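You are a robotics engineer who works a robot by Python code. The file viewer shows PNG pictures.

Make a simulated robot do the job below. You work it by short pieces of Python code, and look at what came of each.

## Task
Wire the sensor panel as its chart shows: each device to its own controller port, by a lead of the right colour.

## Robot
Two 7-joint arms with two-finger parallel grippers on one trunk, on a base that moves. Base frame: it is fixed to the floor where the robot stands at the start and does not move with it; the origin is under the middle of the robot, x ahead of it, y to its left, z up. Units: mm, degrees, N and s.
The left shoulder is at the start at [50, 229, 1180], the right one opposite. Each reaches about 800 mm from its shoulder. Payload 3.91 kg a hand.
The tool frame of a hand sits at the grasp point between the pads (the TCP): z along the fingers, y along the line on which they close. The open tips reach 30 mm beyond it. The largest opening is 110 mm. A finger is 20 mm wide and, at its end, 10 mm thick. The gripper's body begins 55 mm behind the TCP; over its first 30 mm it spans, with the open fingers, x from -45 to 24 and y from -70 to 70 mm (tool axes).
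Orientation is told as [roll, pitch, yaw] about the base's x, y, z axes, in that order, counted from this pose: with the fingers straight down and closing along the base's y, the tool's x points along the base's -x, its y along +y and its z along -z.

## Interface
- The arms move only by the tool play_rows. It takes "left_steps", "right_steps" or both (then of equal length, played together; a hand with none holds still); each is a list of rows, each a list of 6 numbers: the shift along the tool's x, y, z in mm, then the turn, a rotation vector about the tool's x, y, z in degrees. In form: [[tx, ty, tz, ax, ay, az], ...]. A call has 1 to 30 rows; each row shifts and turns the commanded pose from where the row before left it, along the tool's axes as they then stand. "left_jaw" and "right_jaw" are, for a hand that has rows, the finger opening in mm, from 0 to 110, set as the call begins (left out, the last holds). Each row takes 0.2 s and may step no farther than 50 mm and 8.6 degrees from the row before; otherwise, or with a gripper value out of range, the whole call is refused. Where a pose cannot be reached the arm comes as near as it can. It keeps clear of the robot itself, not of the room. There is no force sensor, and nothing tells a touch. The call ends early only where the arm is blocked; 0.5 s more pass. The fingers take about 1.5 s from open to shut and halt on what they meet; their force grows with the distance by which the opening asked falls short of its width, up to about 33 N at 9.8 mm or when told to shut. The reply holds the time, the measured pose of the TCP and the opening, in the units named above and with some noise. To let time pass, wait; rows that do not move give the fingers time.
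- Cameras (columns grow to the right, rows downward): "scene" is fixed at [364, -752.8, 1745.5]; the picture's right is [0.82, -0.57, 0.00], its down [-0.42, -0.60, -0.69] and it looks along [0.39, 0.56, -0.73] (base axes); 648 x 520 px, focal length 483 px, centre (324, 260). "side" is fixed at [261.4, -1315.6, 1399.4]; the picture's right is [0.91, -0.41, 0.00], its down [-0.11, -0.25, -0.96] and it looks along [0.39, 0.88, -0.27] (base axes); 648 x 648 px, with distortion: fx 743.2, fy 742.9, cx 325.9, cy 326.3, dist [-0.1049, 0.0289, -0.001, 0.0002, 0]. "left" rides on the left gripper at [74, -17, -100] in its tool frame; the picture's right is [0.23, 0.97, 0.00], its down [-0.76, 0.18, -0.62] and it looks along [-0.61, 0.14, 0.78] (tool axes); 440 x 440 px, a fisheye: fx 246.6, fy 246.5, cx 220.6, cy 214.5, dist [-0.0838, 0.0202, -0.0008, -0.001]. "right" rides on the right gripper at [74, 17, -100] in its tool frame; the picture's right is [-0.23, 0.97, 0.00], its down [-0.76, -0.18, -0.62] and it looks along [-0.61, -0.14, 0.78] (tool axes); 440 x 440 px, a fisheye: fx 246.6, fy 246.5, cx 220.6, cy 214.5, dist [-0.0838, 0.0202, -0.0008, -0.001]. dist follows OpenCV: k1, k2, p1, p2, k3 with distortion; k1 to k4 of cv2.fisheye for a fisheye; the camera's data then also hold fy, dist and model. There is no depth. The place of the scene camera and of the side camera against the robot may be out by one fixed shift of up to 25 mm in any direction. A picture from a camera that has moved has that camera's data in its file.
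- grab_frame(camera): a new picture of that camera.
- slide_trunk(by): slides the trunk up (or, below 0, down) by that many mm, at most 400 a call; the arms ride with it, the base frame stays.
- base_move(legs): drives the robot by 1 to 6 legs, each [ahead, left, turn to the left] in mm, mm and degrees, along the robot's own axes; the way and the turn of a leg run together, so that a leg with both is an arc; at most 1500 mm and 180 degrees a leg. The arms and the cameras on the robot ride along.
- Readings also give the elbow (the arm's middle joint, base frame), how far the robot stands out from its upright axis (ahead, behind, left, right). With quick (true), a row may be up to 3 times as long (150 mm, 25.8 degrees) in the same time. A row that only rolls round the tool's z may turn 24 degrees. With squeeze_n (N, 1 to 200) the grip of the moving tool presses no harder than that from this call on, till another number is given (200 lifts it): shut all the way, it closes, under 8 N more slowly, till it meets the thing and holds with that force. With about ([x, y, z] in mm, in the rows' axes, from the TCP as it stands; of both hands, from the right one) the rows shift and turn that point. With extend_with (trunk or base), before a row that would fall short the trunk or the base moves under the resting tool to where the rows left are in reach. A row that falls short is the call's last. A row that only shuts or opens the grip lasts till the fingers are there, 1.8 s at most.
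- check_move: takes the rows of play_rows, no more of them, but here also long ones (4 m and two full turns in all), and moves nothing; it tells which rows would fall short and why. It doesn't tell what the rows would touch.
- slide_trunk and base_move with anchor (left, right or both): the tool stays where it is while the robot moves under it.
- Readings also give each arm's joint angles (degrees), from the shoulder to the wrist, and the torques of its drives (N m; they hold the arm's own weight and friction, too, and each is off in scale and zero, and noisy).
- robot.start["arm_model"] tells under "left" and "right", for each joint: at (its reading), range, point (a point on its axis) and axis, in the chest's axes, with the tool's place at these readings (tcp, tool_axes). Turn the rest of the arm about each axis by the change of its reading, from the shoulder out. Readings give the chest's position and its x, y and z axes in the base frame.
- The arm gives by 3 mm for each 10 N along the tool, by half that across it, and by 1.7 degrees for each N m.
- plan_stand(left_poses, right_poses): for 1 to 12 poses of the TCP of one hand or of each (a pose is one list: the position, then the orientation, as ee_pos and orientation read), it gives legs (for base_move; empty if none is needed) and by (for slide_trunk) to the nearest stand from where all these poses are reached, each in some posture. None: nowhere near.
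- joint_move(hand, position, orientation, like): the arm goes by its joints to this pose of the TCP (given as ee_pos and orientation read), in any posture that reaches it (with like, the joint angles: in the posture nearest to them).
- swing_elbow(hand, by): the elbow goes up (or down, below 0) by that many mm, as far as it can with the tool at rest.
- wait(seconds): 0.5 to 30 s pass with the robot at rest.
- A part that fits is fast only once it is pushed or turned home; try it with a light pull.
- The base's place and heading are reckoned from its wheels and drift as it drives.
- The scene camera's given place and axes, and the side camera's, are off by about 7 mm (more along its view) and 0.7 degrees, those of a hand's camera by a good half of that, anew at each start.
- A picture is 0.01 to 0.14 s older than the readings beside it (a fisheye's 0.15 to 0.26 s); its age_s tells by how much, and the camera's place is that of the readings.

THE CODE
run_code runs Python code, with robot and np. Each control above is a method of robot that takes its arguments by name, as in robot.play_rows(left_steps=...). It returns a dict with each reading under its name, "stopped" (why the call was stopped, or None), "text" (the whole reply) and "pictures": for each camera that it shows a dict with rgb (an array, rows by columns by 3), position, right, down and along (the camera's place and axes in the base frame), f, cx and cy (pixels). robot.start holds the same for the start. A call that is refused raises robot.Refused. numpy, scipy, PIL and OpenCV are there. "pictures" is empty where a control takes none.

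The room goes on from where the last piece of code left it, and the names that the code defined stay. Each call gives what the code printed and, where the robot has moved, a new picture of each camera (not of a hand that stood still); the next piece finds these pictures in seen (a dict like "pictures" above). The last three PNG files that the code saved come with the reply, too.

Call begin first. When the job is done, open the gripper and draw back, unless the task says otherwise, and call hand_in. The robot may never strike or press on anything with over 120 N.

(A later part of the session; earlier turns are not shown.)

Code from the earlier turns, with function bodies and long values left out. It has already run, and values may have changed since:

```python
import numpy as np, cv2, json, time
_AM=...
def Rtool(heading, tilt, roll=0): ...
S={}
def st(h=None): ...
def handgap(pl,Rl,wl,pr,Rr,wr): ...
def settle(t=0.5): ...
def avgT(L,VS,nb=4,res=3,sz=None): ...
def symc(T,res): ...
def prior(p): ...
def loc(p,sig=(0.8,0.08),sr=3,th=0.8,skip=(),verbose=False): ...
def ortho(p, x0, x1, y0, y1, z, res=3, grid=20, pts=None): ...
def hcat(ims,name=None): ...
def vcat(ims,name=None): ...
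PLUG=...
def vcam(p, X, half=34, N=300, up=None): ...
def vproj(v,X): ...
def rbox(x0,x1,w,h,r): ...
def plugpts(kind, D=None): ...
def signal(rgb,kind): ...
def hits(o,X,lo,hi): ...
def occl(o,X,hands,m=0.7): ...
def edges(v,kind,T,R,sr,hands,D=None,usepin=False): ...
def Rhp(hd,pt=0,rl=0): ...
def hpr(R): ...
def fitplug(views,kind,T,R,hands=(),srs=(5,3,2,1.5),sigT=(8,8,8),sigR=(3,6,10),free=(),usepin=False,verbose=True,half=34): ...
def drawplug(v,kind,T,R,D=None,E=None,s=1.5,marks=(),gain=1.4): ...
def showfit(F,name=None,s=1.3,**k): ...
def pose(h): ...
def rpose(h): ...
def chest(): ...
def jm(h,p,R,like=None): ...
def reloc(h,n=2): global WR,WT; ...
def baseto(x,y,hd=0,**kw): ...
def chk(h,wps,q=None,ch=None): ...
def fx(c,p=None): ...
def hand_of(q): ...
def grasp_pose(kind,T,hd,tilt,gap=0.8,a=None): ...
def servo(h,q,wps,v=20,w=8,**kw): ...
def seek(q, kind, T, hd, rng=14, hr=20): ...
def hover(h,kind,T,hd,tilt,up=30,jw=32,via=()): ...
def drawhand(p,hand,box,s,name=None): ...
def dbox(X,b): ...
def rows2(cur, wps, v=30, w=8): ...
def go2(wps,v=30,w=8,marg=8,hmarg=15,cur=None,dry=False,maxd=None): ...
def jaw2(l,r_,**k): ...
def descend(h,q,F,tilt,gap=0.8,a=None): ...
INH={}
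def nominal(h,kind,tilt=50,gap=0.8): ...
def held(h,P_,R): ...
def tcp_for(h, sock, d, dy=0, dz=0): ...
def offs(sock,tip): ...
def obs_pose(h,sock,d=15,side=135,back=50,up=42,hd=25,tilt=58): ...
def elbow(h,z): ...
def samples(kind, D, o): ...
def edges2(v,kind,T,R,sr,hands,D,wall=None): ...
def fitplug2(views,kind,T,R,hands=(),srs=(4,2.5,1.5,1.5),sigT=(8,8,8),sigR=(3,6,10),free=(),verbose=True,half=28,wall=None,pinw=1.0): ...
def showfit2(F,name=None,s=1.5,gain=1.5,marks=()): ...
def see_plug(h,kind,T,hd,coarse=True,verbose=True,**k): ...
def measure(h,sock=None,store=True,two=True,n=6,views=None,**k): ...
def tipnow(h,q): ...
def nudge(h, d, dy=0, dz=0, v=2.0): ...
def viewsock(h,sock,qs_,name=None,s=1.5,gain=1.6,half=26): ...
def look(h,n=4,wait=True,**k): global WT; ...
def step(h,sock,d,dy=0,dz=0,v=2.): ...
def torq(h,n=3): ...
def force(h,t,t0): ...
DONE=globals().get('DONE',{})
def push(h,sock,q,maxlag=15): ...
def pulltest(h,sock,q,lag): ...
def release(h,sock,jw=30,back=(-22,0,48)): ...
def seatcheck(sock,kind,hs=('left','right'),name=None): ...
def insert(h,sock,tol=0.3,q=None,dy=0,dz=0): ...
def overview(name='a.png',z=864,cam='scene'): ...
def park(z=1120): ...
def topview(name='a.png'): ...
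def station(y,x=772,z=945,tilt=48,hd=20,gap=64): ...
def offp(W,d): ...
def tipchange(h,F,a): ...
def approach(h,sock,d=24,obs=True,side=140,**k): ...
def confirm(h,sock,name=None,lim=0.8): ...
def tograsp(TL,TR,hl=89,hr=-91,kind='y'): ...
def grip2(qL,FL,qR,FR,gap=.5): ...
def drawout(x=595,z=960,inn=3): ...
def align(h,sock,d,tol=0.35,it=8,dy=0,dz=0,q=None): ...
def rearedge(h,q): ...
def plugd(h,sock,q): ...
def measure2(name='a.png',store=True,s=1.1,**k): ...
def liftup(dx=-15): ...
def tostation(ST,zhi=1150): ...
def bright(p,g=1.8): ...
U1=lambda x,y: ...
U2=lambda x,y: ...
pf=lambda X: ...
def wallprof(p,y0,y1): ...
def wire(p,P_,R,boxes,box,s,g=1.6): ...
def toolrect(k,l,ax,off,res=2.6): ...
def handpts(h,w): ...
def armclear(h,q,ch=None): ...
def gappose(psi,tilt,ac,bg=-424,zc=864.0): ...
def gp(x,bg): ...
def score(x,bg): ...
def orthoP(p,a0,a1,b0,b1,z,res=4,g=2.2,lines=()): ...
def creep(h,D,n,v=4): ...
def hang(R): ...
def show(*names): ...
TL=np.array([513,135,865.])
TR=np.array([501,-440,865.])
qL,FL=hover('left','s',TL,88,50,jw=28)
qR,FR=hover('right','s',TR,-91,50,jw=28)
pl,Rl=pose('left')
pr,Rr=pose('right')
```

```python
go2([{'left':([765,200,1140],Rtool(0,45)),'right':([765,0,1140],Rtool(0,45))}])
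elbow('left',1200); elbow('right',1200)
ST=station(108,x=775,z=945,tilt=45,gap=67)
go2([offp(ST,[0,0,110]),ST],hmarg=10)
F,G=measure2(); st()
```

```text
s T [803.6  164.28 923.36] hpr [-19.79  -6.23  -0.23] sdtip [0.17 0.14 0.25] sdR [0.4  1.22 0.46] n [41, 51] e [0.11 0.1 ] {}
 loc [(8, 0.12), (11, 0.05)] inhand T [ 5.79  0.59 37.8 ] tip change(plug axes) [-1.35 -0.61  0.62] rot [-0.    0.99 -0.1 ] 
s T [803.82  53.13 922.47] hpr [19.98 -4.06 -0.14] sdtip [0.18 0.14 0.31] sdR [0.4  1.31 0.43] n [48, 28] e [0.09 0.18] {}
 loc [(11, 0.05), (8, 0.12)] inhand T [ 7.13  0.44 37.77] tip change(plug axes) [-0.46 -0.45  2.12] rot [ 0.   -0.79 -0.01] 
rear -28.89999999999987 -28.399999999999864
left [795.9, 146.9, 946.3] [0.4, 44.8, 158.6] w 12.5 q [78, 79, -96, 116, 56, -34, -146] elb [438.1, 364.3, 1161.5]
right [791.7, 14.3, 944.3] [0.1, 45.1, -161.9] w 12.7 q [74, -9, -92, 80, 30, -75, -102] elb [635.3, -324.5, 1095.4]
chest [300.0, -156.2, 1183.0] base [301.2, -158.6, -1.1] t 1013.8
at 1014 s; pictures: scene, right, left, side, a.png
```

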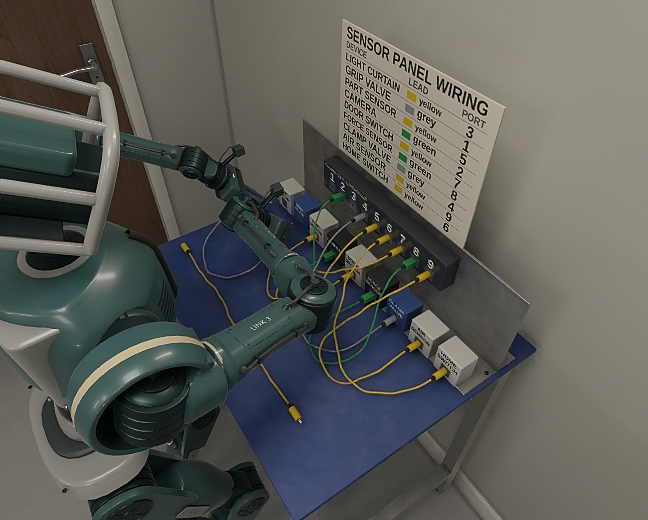

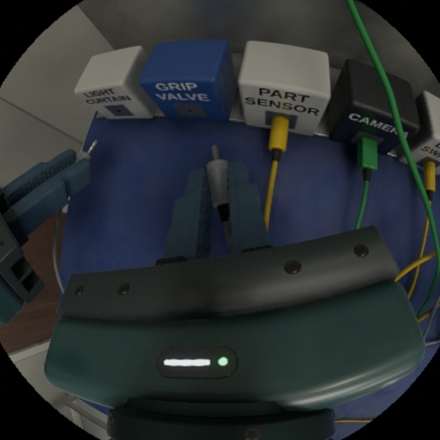

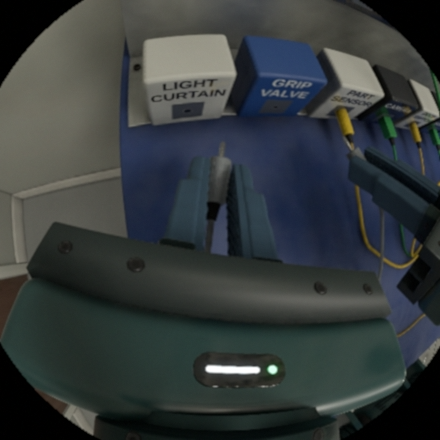

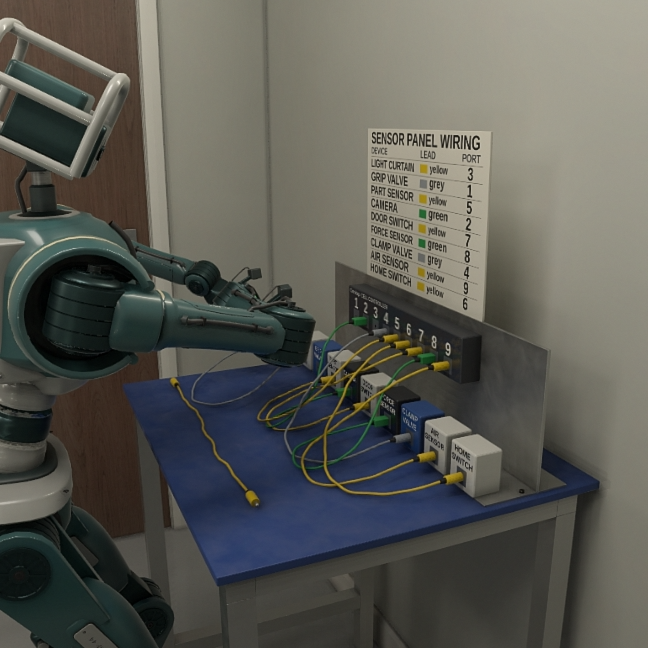

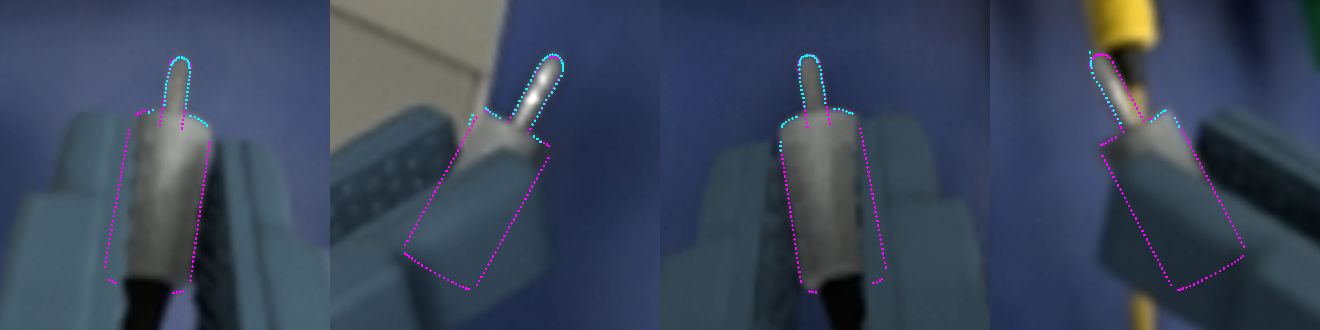

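```python
I1={h:dict(INH[h]) for h in INH}
ST2=station(132,x=770,z=925,tilt=45,gap=67)
go2([ST2],hmarg=10,v=15)
nominal('left','s'); nominal('right','s')
F,G=measure2()
```

```text
s T [797.37 188.18 902.5 ] hpr [-20.05  -5.87   0.28] sdtip [0.16 0.15 0.28] sdR [0.4  1.15 0.46] n [40, 56] e [0.24 0.12] {}
 loc [(8, 0.08), (11, 0.04)] inhand T [ 5.87  0.53 37.56] tip change(plug axes) [-1.47 -0.53  0.87] rot [-0.    0.84 -0.01] 
s T [797.28  74.57 903.6 ] hpr [19.93 -5.44 -0.13] sdtip [0.19 0.14 0.27] sdR [0.4  1.3  0.43] n [48, 48] e [0.13 0.16] {}
 loc [(11, 0.04), (8, 0.08)] inhand T [ 7.02  0.44 37.81] tip change(plug axes) [-0.55 -0.44  1.7 ] rot [-0.    0.47 -0.03] 
rear -28.79999999999987 -28.699999999999868
at 1016 s; pictures: scene, right, left, side, a.png
```

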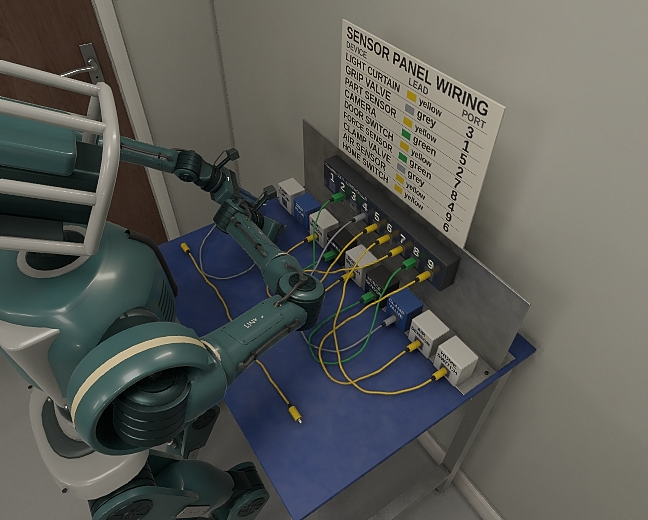

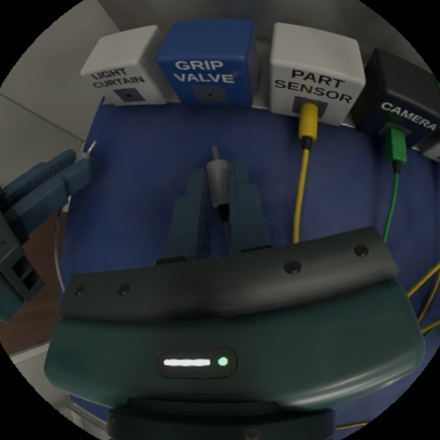

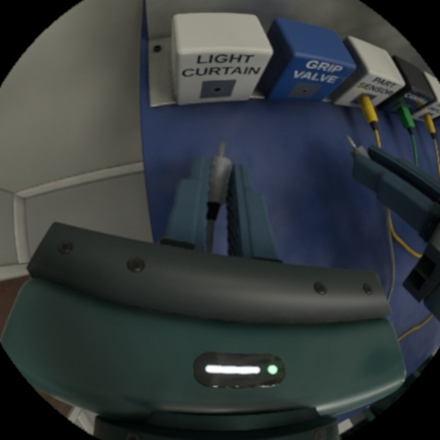

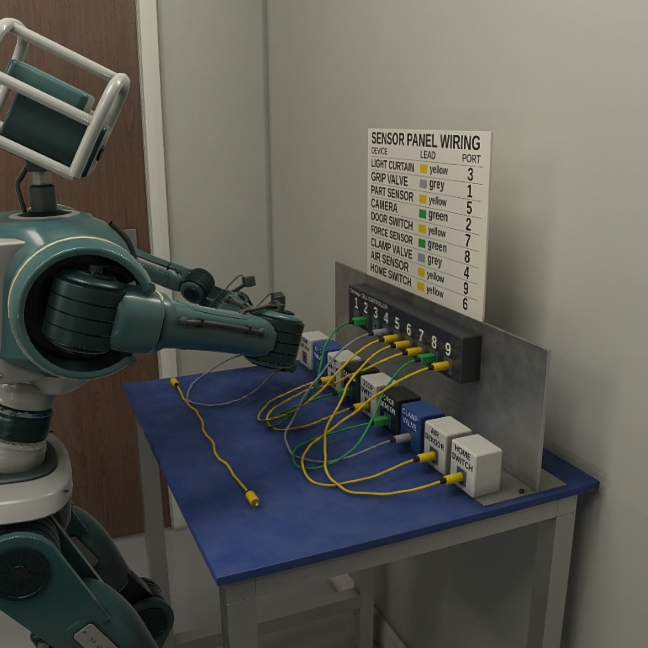

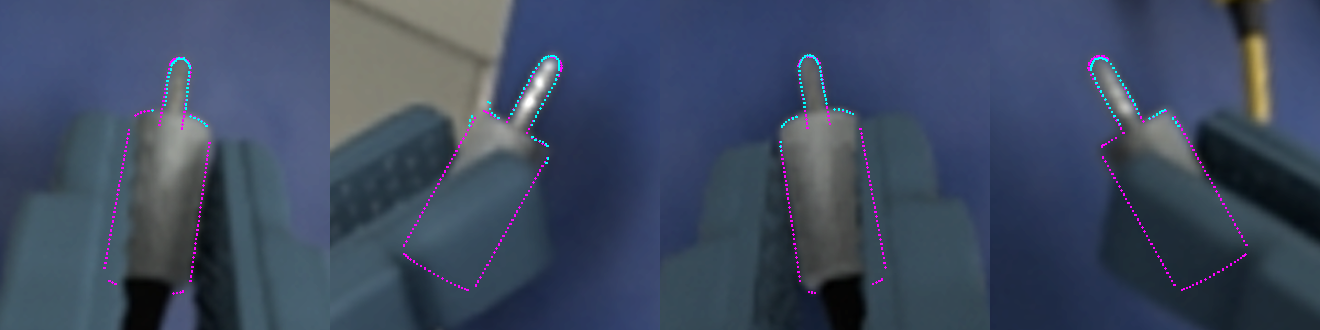

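```python
show('align','push','pulltest','release','obs_pose')
W=approach('left','D2',d=18,obs=False); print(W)
go2([{'right':([760,55,1040],Rtool(15,45)),'left':([765,195,950],Rtool(-10,48))},{'right':([770,-75,1085],Rtool(8,45))}],hmarg=10)
go2([{'left':(W['left'][0]+[-12,0,18],W['left'][1])},{'left':W['left'],'v':12}],hmarg=10,marg=5)
st()
```

```text
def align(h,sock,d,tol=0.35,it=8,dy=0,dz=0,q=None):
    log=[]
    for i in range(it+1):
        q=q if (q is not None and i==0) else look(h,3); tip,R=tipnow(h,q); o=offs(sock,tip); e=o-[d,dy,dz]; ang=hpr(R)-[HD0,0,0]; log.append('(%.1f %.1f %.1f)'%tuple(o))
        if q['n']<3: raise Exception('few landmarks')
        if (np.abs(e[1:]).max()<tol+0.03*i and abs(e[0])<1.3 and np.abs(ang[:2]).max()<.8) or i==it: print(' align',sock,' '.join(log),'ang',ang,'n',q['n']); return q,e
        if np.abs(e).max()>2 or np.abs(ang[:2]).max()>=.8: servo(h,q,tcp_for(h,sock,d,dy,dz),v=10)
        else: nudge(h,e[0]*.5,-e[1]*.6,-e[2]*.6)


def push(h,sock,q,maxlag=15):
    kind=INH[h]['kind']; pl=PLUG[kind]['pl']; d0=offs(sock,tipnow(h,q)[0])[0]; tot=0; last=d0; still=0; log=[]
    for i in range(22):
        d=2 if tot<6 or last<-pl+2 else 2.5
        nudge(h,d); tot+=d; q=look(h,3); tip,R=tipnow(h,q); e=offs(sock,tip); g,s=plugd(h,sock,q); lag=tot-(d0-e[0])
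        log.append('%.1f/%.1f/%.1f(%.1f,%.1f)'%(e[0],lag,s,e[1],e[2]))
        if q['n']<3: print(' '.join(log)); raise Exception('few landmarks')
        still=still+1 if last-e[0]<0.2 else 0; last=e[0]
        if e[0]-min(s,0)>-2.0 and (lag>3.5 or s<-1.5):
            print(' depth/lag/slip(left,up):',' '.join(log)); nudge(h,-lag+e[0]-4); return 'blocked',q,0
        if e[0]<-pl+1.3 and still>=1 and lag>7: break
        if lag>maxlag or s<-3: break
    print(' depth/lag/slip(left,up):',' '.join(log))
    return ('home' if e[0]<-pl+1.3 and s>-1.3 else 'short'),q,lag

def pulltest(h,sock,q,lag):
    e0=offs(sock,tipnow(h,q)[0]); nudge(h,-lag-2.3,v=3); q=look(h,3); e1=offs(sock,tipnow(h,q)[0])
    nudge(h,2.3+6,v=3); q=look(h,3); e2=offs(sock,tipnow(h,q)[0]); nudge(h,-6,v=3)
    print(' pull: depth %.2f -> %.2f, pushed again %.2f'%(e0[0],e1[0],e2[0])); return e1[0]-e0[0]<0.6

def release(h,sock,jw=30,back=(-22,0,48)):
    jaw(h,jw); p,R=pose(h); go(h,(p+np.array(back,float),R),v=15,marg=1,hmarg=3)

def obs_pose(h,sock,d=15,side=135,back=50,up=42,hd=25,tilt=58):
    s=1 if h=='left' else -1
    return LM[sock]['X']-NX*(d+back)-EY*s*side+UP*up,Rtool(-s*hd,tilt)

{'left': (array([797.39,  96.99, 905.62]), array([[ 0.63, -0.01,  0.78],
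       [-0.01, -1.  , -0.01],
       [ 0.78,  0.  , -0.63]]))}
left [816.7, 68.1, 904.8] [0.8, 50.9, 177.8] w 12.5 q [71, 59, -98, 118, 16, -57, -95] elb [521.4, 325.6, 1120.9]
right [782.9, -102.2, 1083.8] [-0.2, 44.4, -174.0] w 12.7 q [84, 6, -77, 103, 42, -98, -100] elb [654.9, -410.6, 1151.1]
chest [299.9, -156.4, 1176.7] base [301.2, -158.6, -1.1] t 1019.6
at 1020 s; pictures: scene, right, left, side
```

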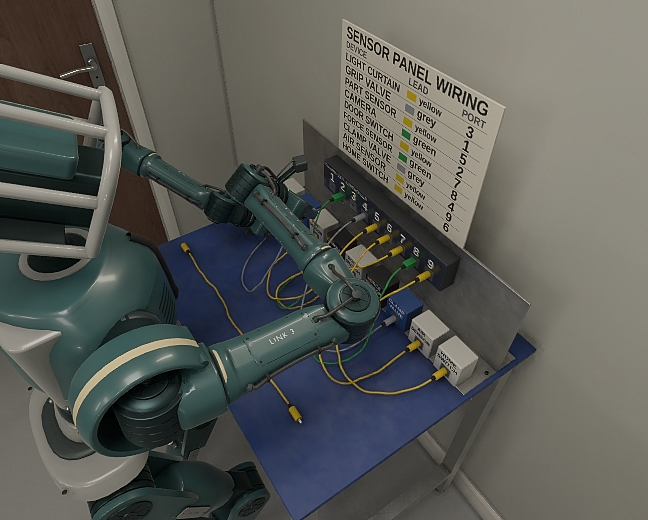

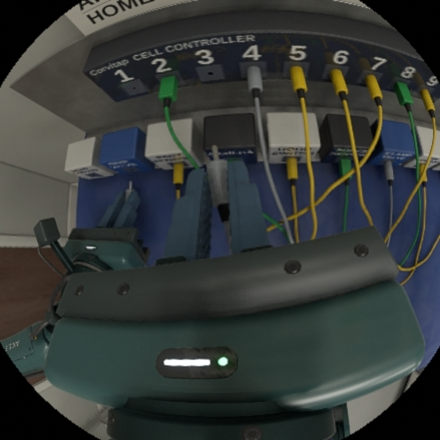

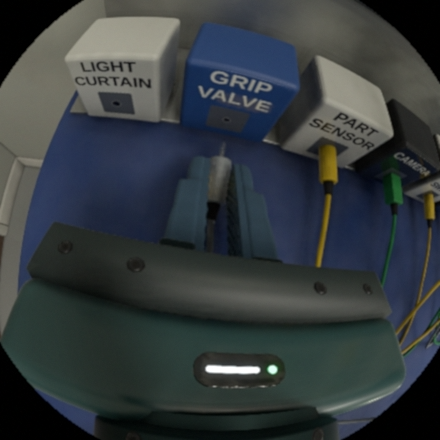

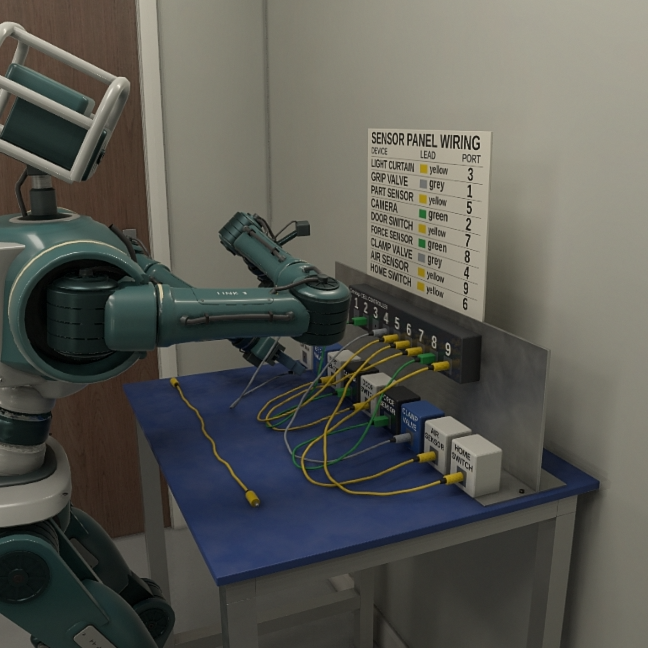

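```python
ok=insert('left','D2',dz=0.1); print(ok, DONE)
```

```text
align D2 (18.5 -0.0 -0.2) (2.9 -0.5 -0.8) (2.8 -0.5 -0.6) (2.2 0.5 0.4) (2.3 0.4 0.3) ang [ 0.03 -0.1   0.25] n 11
 slip before 0.10
 depth/lag/slip(left,up): 0.8/0.5/0.1(0.6,0.1) -0.8/0.9/0.2(-0.5,0.1) -2.4/1.3/0.3(0.3,0.5) -3.7/2.5/0.3(0.3,0.5) -6.2/2.5/0.3(0.3,0.6) -7.9/3.3/0.3(0.3,0.5) -8.8/4.9/0.3(0.3,0.5) -9.7/6.5/0.3(0.3,0.5) -13.5/5.2/0.3(0.3,0.6) -13.7/7.0/0.3(0.3,0.5)
D2 home
 pull: depth -13.70 -> -13.62, pushed again -13.66
True {'D6': 'g', 'P8': 'g', 'D5': 'y', 'P7': 'y', 'D4': 'g', 'P2': 'g', 'D3': 'y', 'P5': 'y', 'D7': 's', 'P4': 's', 'D8': 'y', 'P9': 'y', 'D9': 'y', 'P6': 'y', 'D2': 's'}
at 1041 s; pictures: scene, left, side
```

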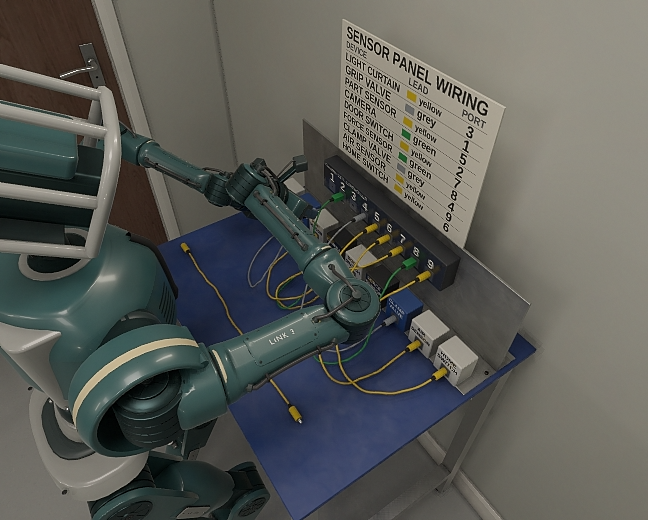

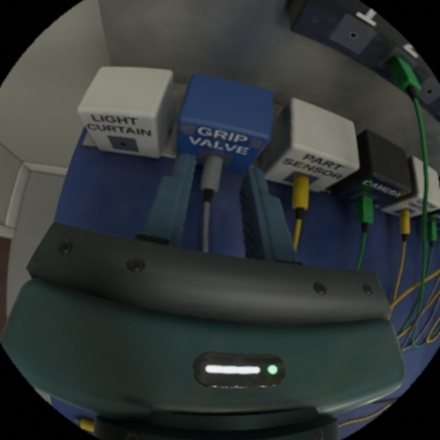

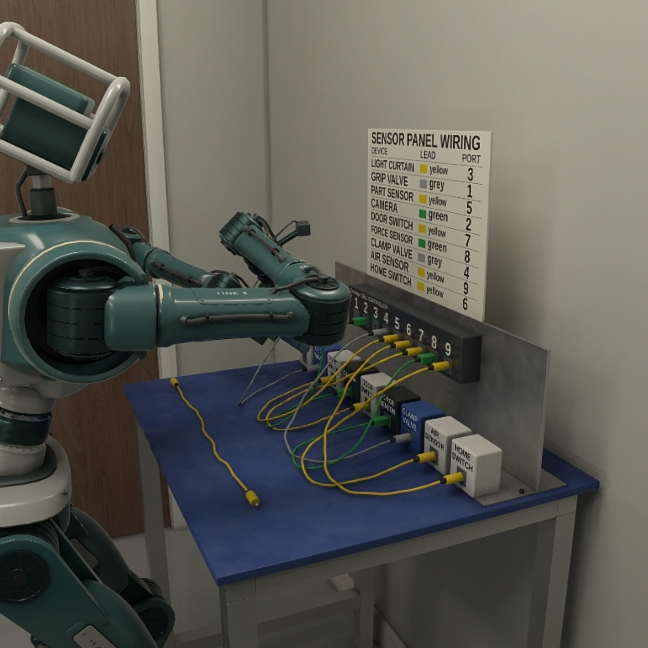

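```python
print(PLUG['s'])
W=approach('right','P1',d=18,up=65,side=145); print(W)
go2([{'left':([790,190,1010],Rtool(-12,52))},{'left':W['left']}],hmarg=10)
go2([{'right':(W['right'][0]+[-35,0,40],W['right'][1])},{'right':W['right'],'v':15}],hmarg=8,marg=5)
F=measure('right',store=False)[1]; showfit2(F,'a.png',s=1.1); st()
```

```text
{'L': 27.5, 'r': 7.0, 'pl': 13.85, 'pr': 1.95}
{'right': (array([ 855.55,   31.93, 1030.27]), array([[ 0.64, -0.01,  0.77],
       [-0.01, -1.  , -0.01],
       [ 0.77,  0.  , -0.64]])), 'left': (array([ 859.2 ,  176.47, 1076.62]), array([[ 0.48, -0.42,  0.77],
       [-0.22, -0.91, -0.36],
       [ 0.85,  0.  , -0.53]]))}
s T [ 888.13   29.24 1012.82] hpr [-0.73  2.48  0.09] sdtip [0.33 0.3  1.06] sdR [0.4  3.32 0.5 ] n [15, 9] e [0.15 0.17] {}
 loc [(9, 0.05), (5, 0.17)] inhand T [ 6.88  0.24 38.4 ] tip change(plug axes) [0.36 0.22 0.04] rot [-0.   -2.24  0.11] 
left [880.2, 146.9, 1076.9] [0.5, 58.1, 153.4] w 30.0 q [91, 73, -92, 103, 83, -31, -171] elb [470.6, 361.5, 1181.4]
right [870.1, -0.2, 1032.9] [-0.3, 50.8, 177.0] w 12.7 q [82, -18, -86, 60, 30, -83, -98] elb [634.9, -281.4, 1145.4]
chest [300.2, -157.0, 1181.4] base [301.2, -158.6, -1.1] t 1045.8
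at 1046 s; pictures: scene, right, left, side, a.png
```

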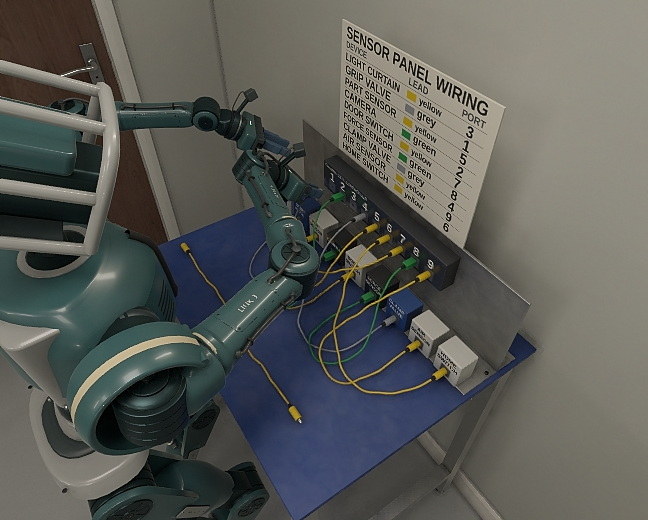

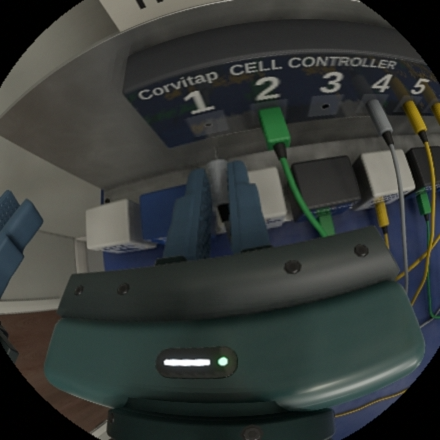

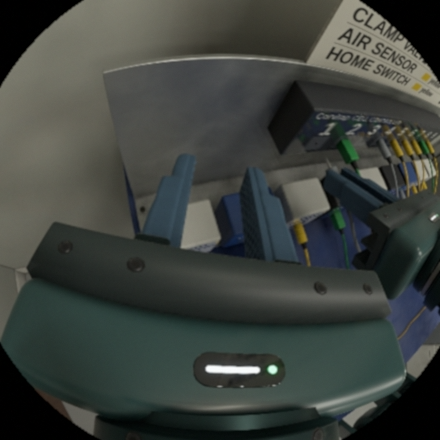

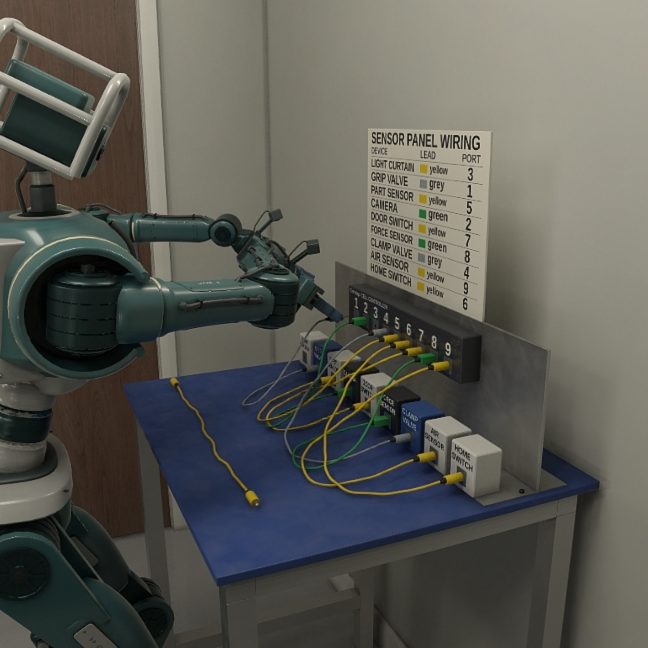

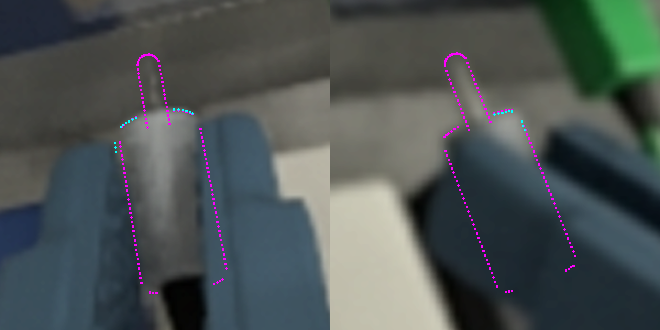

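```python
ok=insert('right','P1',dz=0.4); print(ok)
```

```text
align P1 (19.3 -2.1 2.0) (2.7 0.2 0.4) ang [ 0.04 -0.12 -0.31] n 8
 slip before 0.30
 depth/lag/slip(left,up): 0.7/-0.0/0.3(0.6,0.3) -0.7/0.5/0.3(0.7,0.3) -2.7/0.6/0.2(-0.1,0.6) -4.3/1.5/0.3(-0.1,0.6) -6.8/1.5/0.2(-0.1,0.6) -8.1/2.7/0.2(-0.1,0.6) -8.7/4.6/0.2(-0.1,0.6) -11.6/4.2/0.2(-0.1,0.6) -13.5/4.8/0.2(-0.1,0.6) -13.5/6.8/0.2(-0.1,0.6) -13.5/8.8/0.2(-0.0,0.6)
P1 home
 pull: depth -13.48 -> -13.50, pushed again -13.44
True
at 1066 s; pictures: scene, right, side
```

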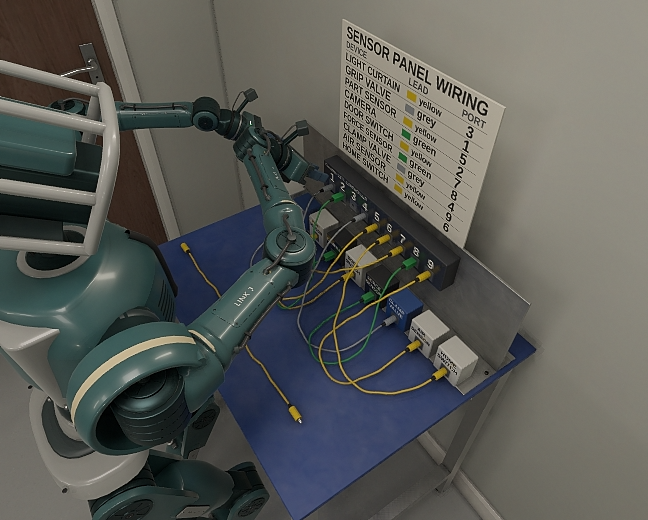

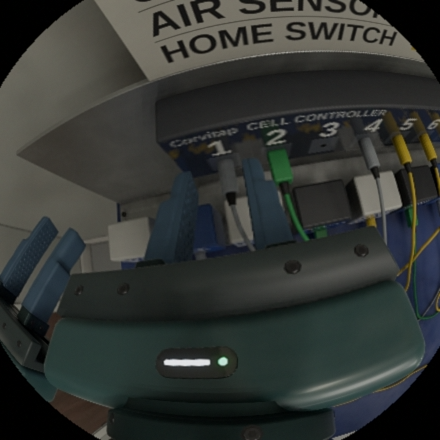

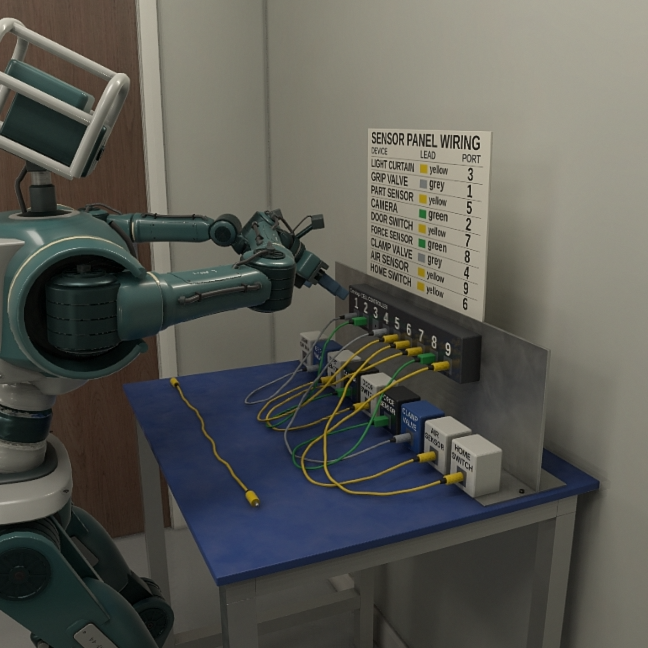

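```python
go2([{'left':([820,180,1130],Rtool(-10,50)),'right':([810,0,1130],Rtool(0,48))},{'left':([790,-40,1135],Rtool(0,48)),'right':([790,-330,1135],Rtool(0,48))}],hmarg=8)
baseto(150,-147); settle(); reloc('left'); reloc('right')
go2([{'left':([610,90,1110],Rtool(45,35)),'right':([610,-350,1110],Rtool(-45,35))}])
elbow('left',1270); elbow('right',1270); overview()
```

```text
reloc left n 14 err 0.04 dx [-0.93  0.99  0.37 -0.01  0.08  0.19] WT [-15.74  -0.67   0.  ] yaw 2.16
reloc right n 12 err 0.05 dx [-1.18 -0.24  0.14  0.04 -0.02 -0.04] WT [-16.65  -0.42   0.  ] yaw 2.12
at 1076 s; pictures: scene, right, left, side, a.png
```

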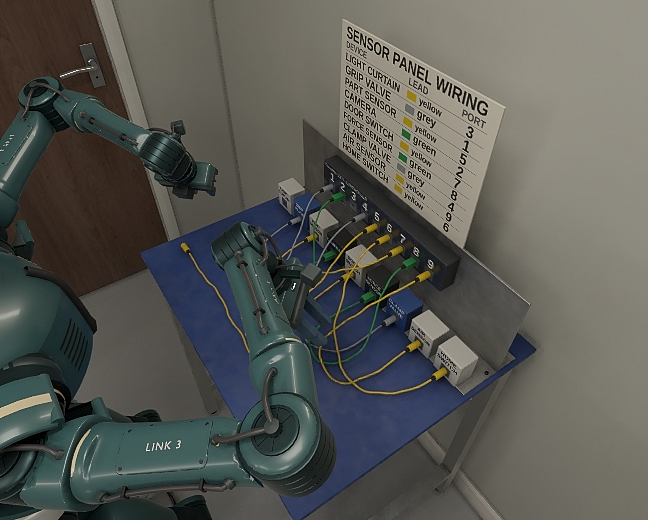

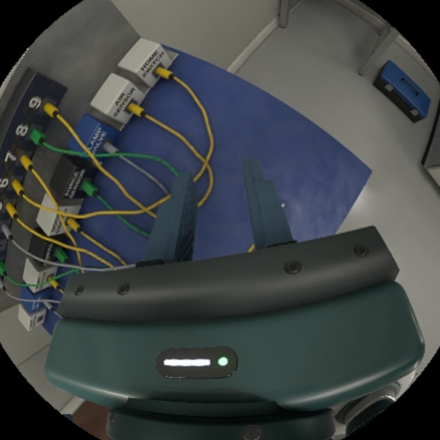

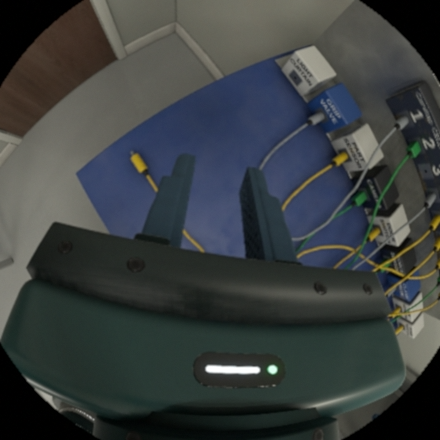

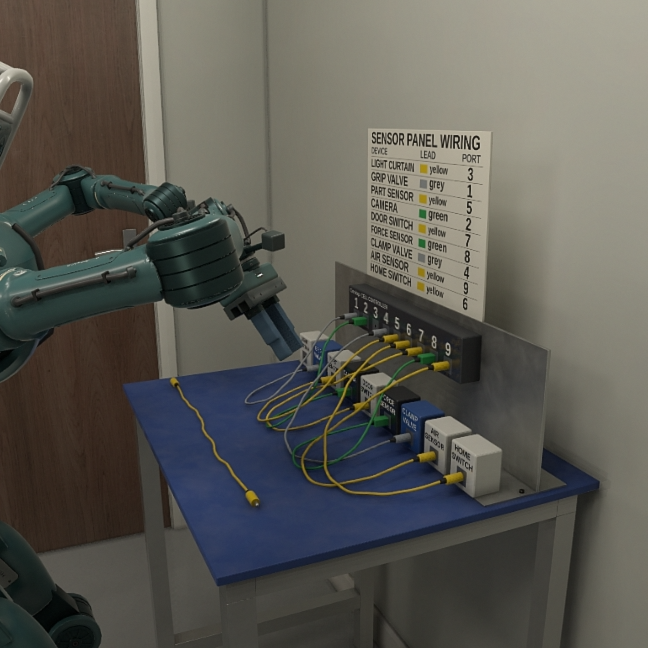

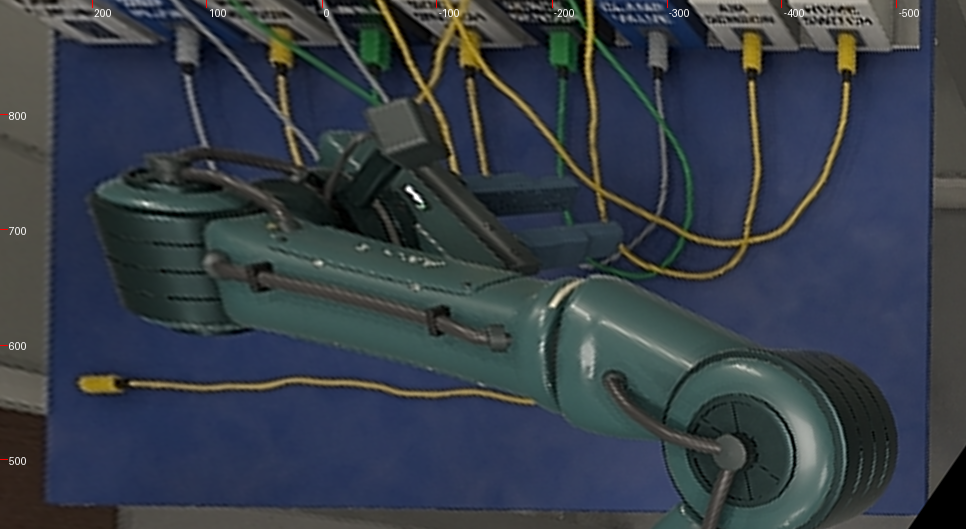

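```python
TL=np.array([567,202,867.]); TR=np.array([556,-374,867.])
pl=grasp_pose('y',TL,89,50)[0]; pr=grasp_pose('y',TR,-91,50)[0]
go2([{'left':([pl[0],pl[1],985],Rtool(81,42)),'right':([pr[0],pr[1],985],Rtool(-83,42))}])
qL,FL=hover('left','y',TL,89,50,jw=30)
qR,FR=hover('right','y',TR,-91,50,jw=30)
hcat([showfit2(FL,s=1.1),showfit2(FR,s=1.1)],'a.png'); st()
```

```text
left sees y [567.87 201.53 866.71] hd 90.9 n [112] e 0.13 loc 0
left sees y [567.23 203.05 866.72] hd 91.0 n [110] e 0.13 loc 0
right sees y [ 554.33 -374.4   866.69] hd -91.2 n [112] e 0.08 loc 0
right sees y [ 553.26 -375.25  866.67] hd -91.0 n [112] e 0.05 loc 0
left [590.6, 146.7, 906.0] [0.2, 49.9, -91.6] w 30.0 q [93, 36, -123, 104, 68, -106, -19] elb [482.3, 232.6, 1184.3]
right [559.4, -360.3, 906.5] [-0.3, 49.9, 86.7] w 30.7 q [96, 16, -126, 99, 85, -105, -5] elb [502.9, -454.0, 1198.9]
chest [161.3, -151.9, 1179.8] base [162.3, -148.9, -1.5] t 1082.4
at 1082 s; pictures: scene, right, left, side, a.png
```

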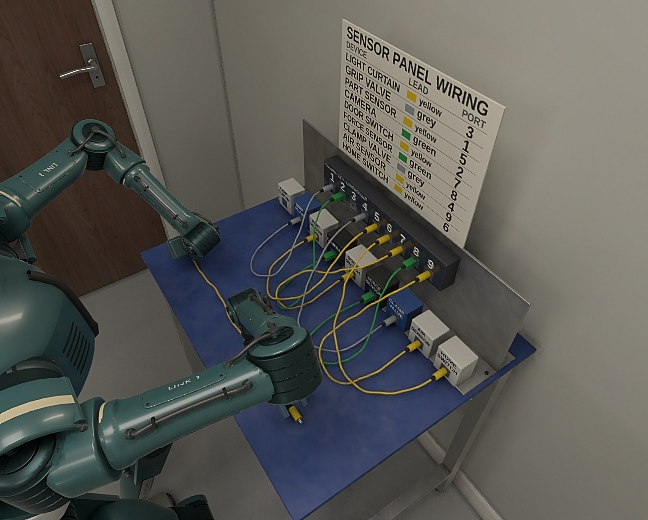

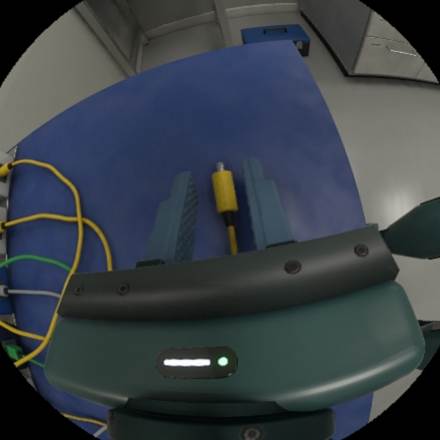

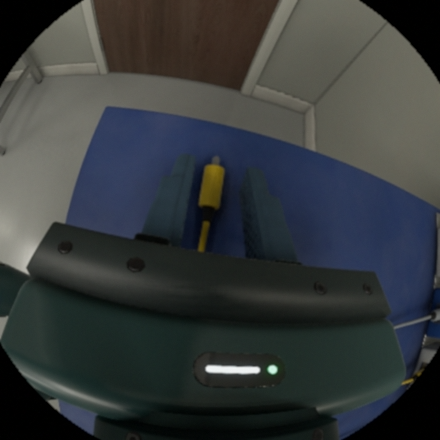

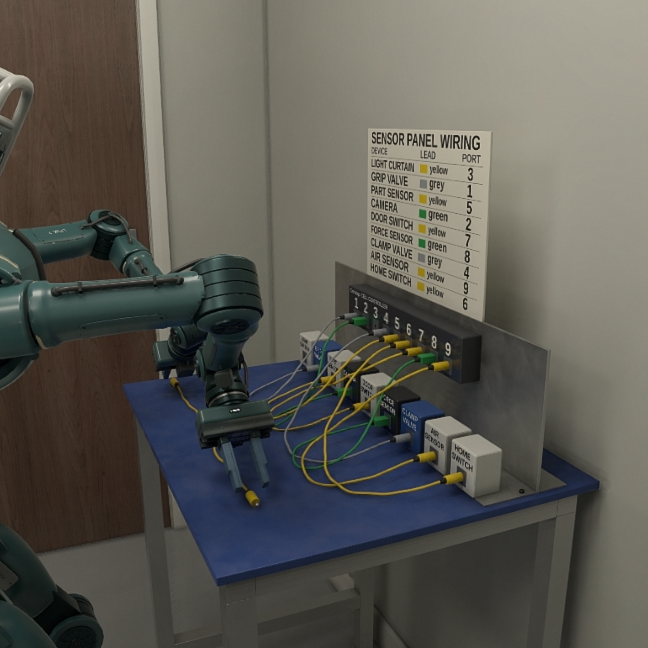

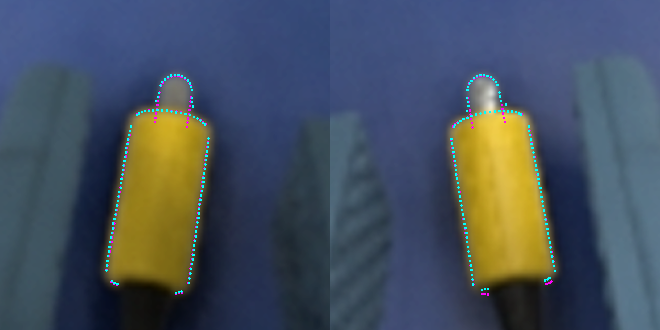

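```python
grip2(qL,FL,qR,FR,gap=.5)
assert 11<S['left_width']<14.5 and 11<S['right_width']<14.5
pl,Rl=pose('left'); pr,Rr=pose('right')
go2([{'left':(pl+[0,-1,25],Rl),'right':(pr+[0,1,25],Rr),'v':12},{'left':(pl+[0,-4,100],Rtool(78,47)),'right':(pr+[0,4,100],Rtool(-78,47)),'v':20}],marg=-2)
go2([{'left':([590,115,1120],Rtool(45,42)),'right':([590,-305,1120],Rtool(-45,42))},{'left':([635,70,1155],Rtool(0,45)),'right':([635,-220,1155],Rtool(0,45))}])
r=baseto(290,-147); settle(); reloc('left'); reloc('right'); print(chest()); st()
```

```text
widths 12.6 12.3 z 886.4 887.2
reloc left n 11 err 0.05 dx [ 2.25  0.56  0.33 -0.1   0.1   0.14] WT [-14.2   -1.75   0.  ] yaw 2.26
reloc right n 14 err 0.06 dx [ 0.3   0.3   1.15 -0.05  0.13  0.02] WT [-13.98  -1.73   0.  ] yaw 2.28
[ 292.78 -148.05 1183.  ]
left [792.0, 41.1, 1156.2] [0.1, 45.1, 178.0] w 12.6 q [124, 56, -106, 124, 70, -72, -109] elb [517.9, 314.4, 1279.7]
right [781.7, -248.8, 1154.2] [0.0, 45.2, 177.9] w 12.3 q [124, 30, -106, 117, 71, -76, -89] elb [575.0, -533.8, 1335.4]
chest [300.7, -158.4, 1183.0] base [301.6, -160.7, -1.2] t 1092.6
at 1093 s; pictures: scene, right, left, side
```

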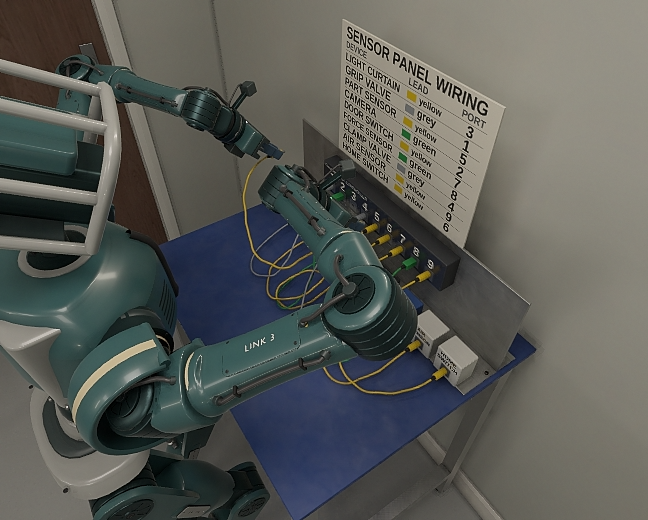

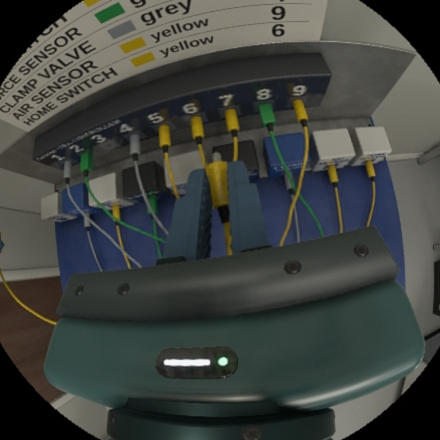

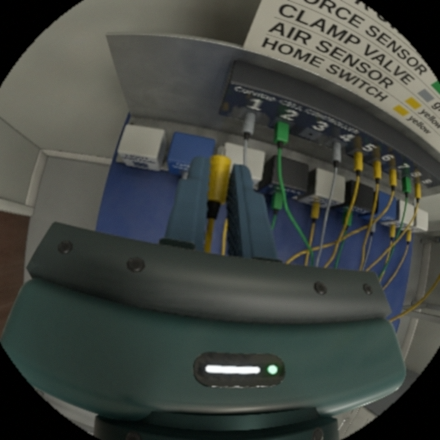

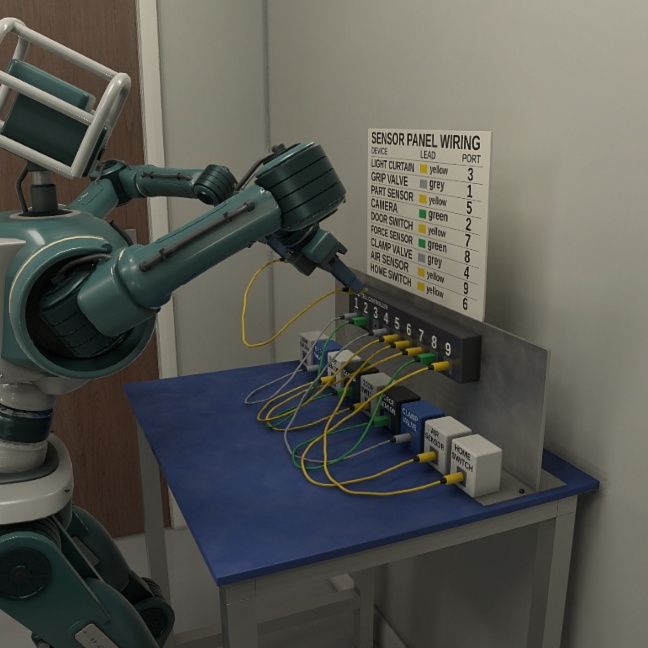

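```python
show('measure','plugd')
go2([{'left':([760,255,1140],Rtool(0,45)),'right':([760,55,1140],Rtool(0,45))}])
elbow('left',1200); elbow('right',1200)
ST=station(175,x=770,z=945,tilt=45,gap=67)
go2([offp(ST,[0,0,110]),ST],hmarg=10)
F,G=measure2(); st()
```

```text
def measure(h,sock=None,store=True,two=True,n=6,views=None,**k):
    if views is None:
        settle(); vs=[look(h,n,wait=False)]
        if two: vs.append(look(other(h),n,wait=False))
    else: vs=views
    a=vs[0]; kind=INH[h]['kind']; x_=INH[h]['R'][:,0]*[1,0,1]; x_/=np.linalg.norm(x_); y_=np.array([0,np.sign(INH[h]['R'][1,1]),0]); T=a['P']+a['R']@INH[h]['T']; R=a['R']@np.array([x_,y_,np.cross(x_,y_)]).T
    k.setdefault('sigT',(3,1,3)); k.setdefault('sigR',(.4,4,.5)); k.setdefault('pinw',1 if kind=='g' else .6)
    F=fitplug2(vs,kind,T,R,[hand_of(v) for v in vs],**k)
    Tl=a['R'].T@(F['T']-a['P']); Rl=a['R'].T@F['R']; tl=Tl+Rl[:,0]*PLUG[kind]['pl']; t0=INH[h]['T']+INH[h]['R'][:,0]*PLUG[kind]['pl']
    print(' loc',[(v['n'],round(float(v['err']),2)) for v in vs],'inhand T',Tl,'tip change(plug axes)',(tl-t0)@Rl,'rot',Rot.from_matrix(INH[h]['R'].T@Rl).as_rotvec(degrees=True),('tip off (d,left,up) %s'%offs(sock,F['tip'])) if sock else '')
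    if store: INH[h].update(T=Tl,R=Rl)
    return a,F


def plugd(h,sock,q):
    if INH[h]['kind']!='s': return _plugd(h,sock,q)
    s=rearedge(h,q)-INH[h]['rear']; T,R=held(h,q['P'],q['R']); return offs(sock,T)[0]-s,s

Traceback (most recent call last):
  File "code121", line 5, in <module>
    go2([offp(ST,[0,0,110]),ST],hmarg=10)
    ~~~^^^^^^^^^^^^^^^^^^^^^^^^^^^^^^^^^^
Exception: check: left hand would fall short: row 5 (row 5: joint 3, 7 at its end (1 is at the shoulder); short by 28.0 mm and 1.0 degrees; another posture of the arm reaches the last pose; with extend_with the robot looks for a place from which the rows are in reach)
at 1098 s; pictures: scene, right, left, side
```

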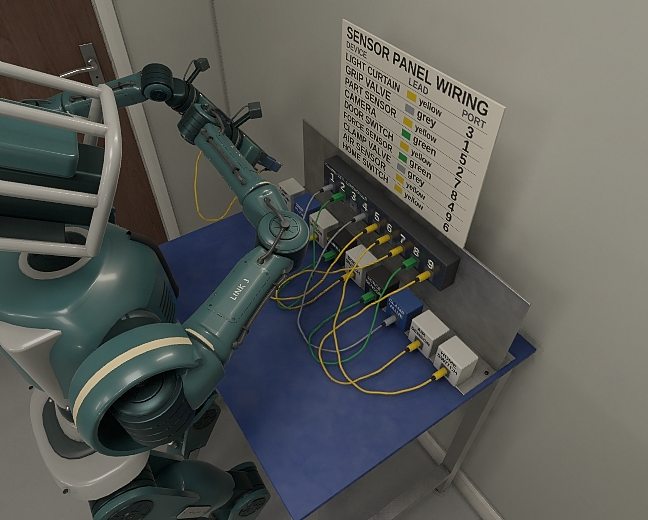

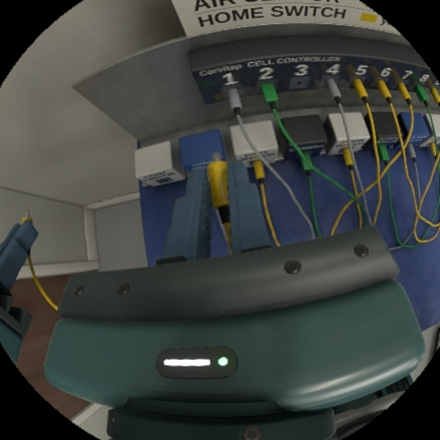

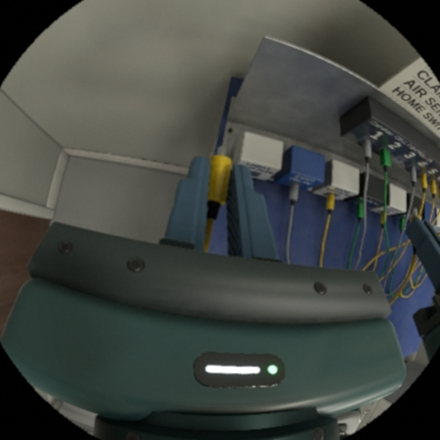

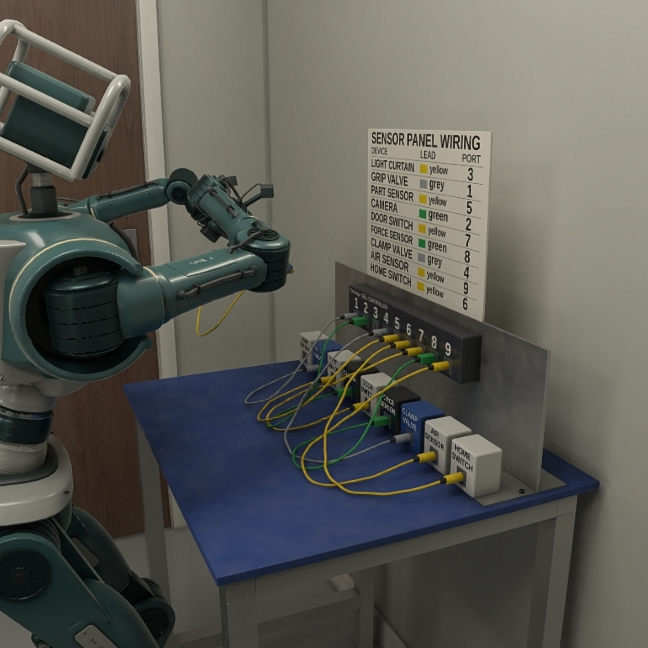

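```python
st()
def tryw(wps):
    cur={h:pose(h) for h in('left','right')}; rows,tr=rows2(cur,wps,30,8); W={h:S[h+'_width'] for h in cur}
    hg=min(handgap(*s['left'],W['left'],*s['right'],W['right']) for s in tr)
    c=robot.check_move(left_steps=rows['left'][:30],right_steps=rows['right'][:30]); return round(hg,1),c['text'][:140]
for yl,hl,yr,hr in [(238,-6,100,25),(235,-10,100,25),(240,0,100,28),(225,-12,92,22)]:
    ST={'left':(np.array([772,yl,945.]),Rtool(hl,45)),'right':(np.array([772,yr,945.]),Rtool(hr,45))}
    print(yl,hl,yr,hr,tryw([offp(ST,[0,0,110]),ST]))
```

```text
left [781.1, 227.0, 1140.5] [0.1, 45.1, 178.0] w 12.6 q [121, 87, -104, 118, 76, -66, -146] elb [396.6, 375.9, 1194.9]
right [773.6, 24.7, 1140.6] [0.0, 45.1, 177.9] w 12.3 q [93, -22, -75, 71, 42, -103, -98] elb [629.3, -262.1, 1199.8]
chest [300.2, -160.5, 1180.4] base [301.6, -160.7, -1.2] t 1097.4
238 -6 100 25 (np.float64(46.4), 'every row is in reach')
235 -10 100 25 (np.float64(45.7), 'every row is in reach')
240 0 100 28 (np.float64(46.7), 'every row is in reach')
225 -12 92 22 (np.float64(41.8), 'every row is in reach')
at 1098 s; pictures: scene, side
```

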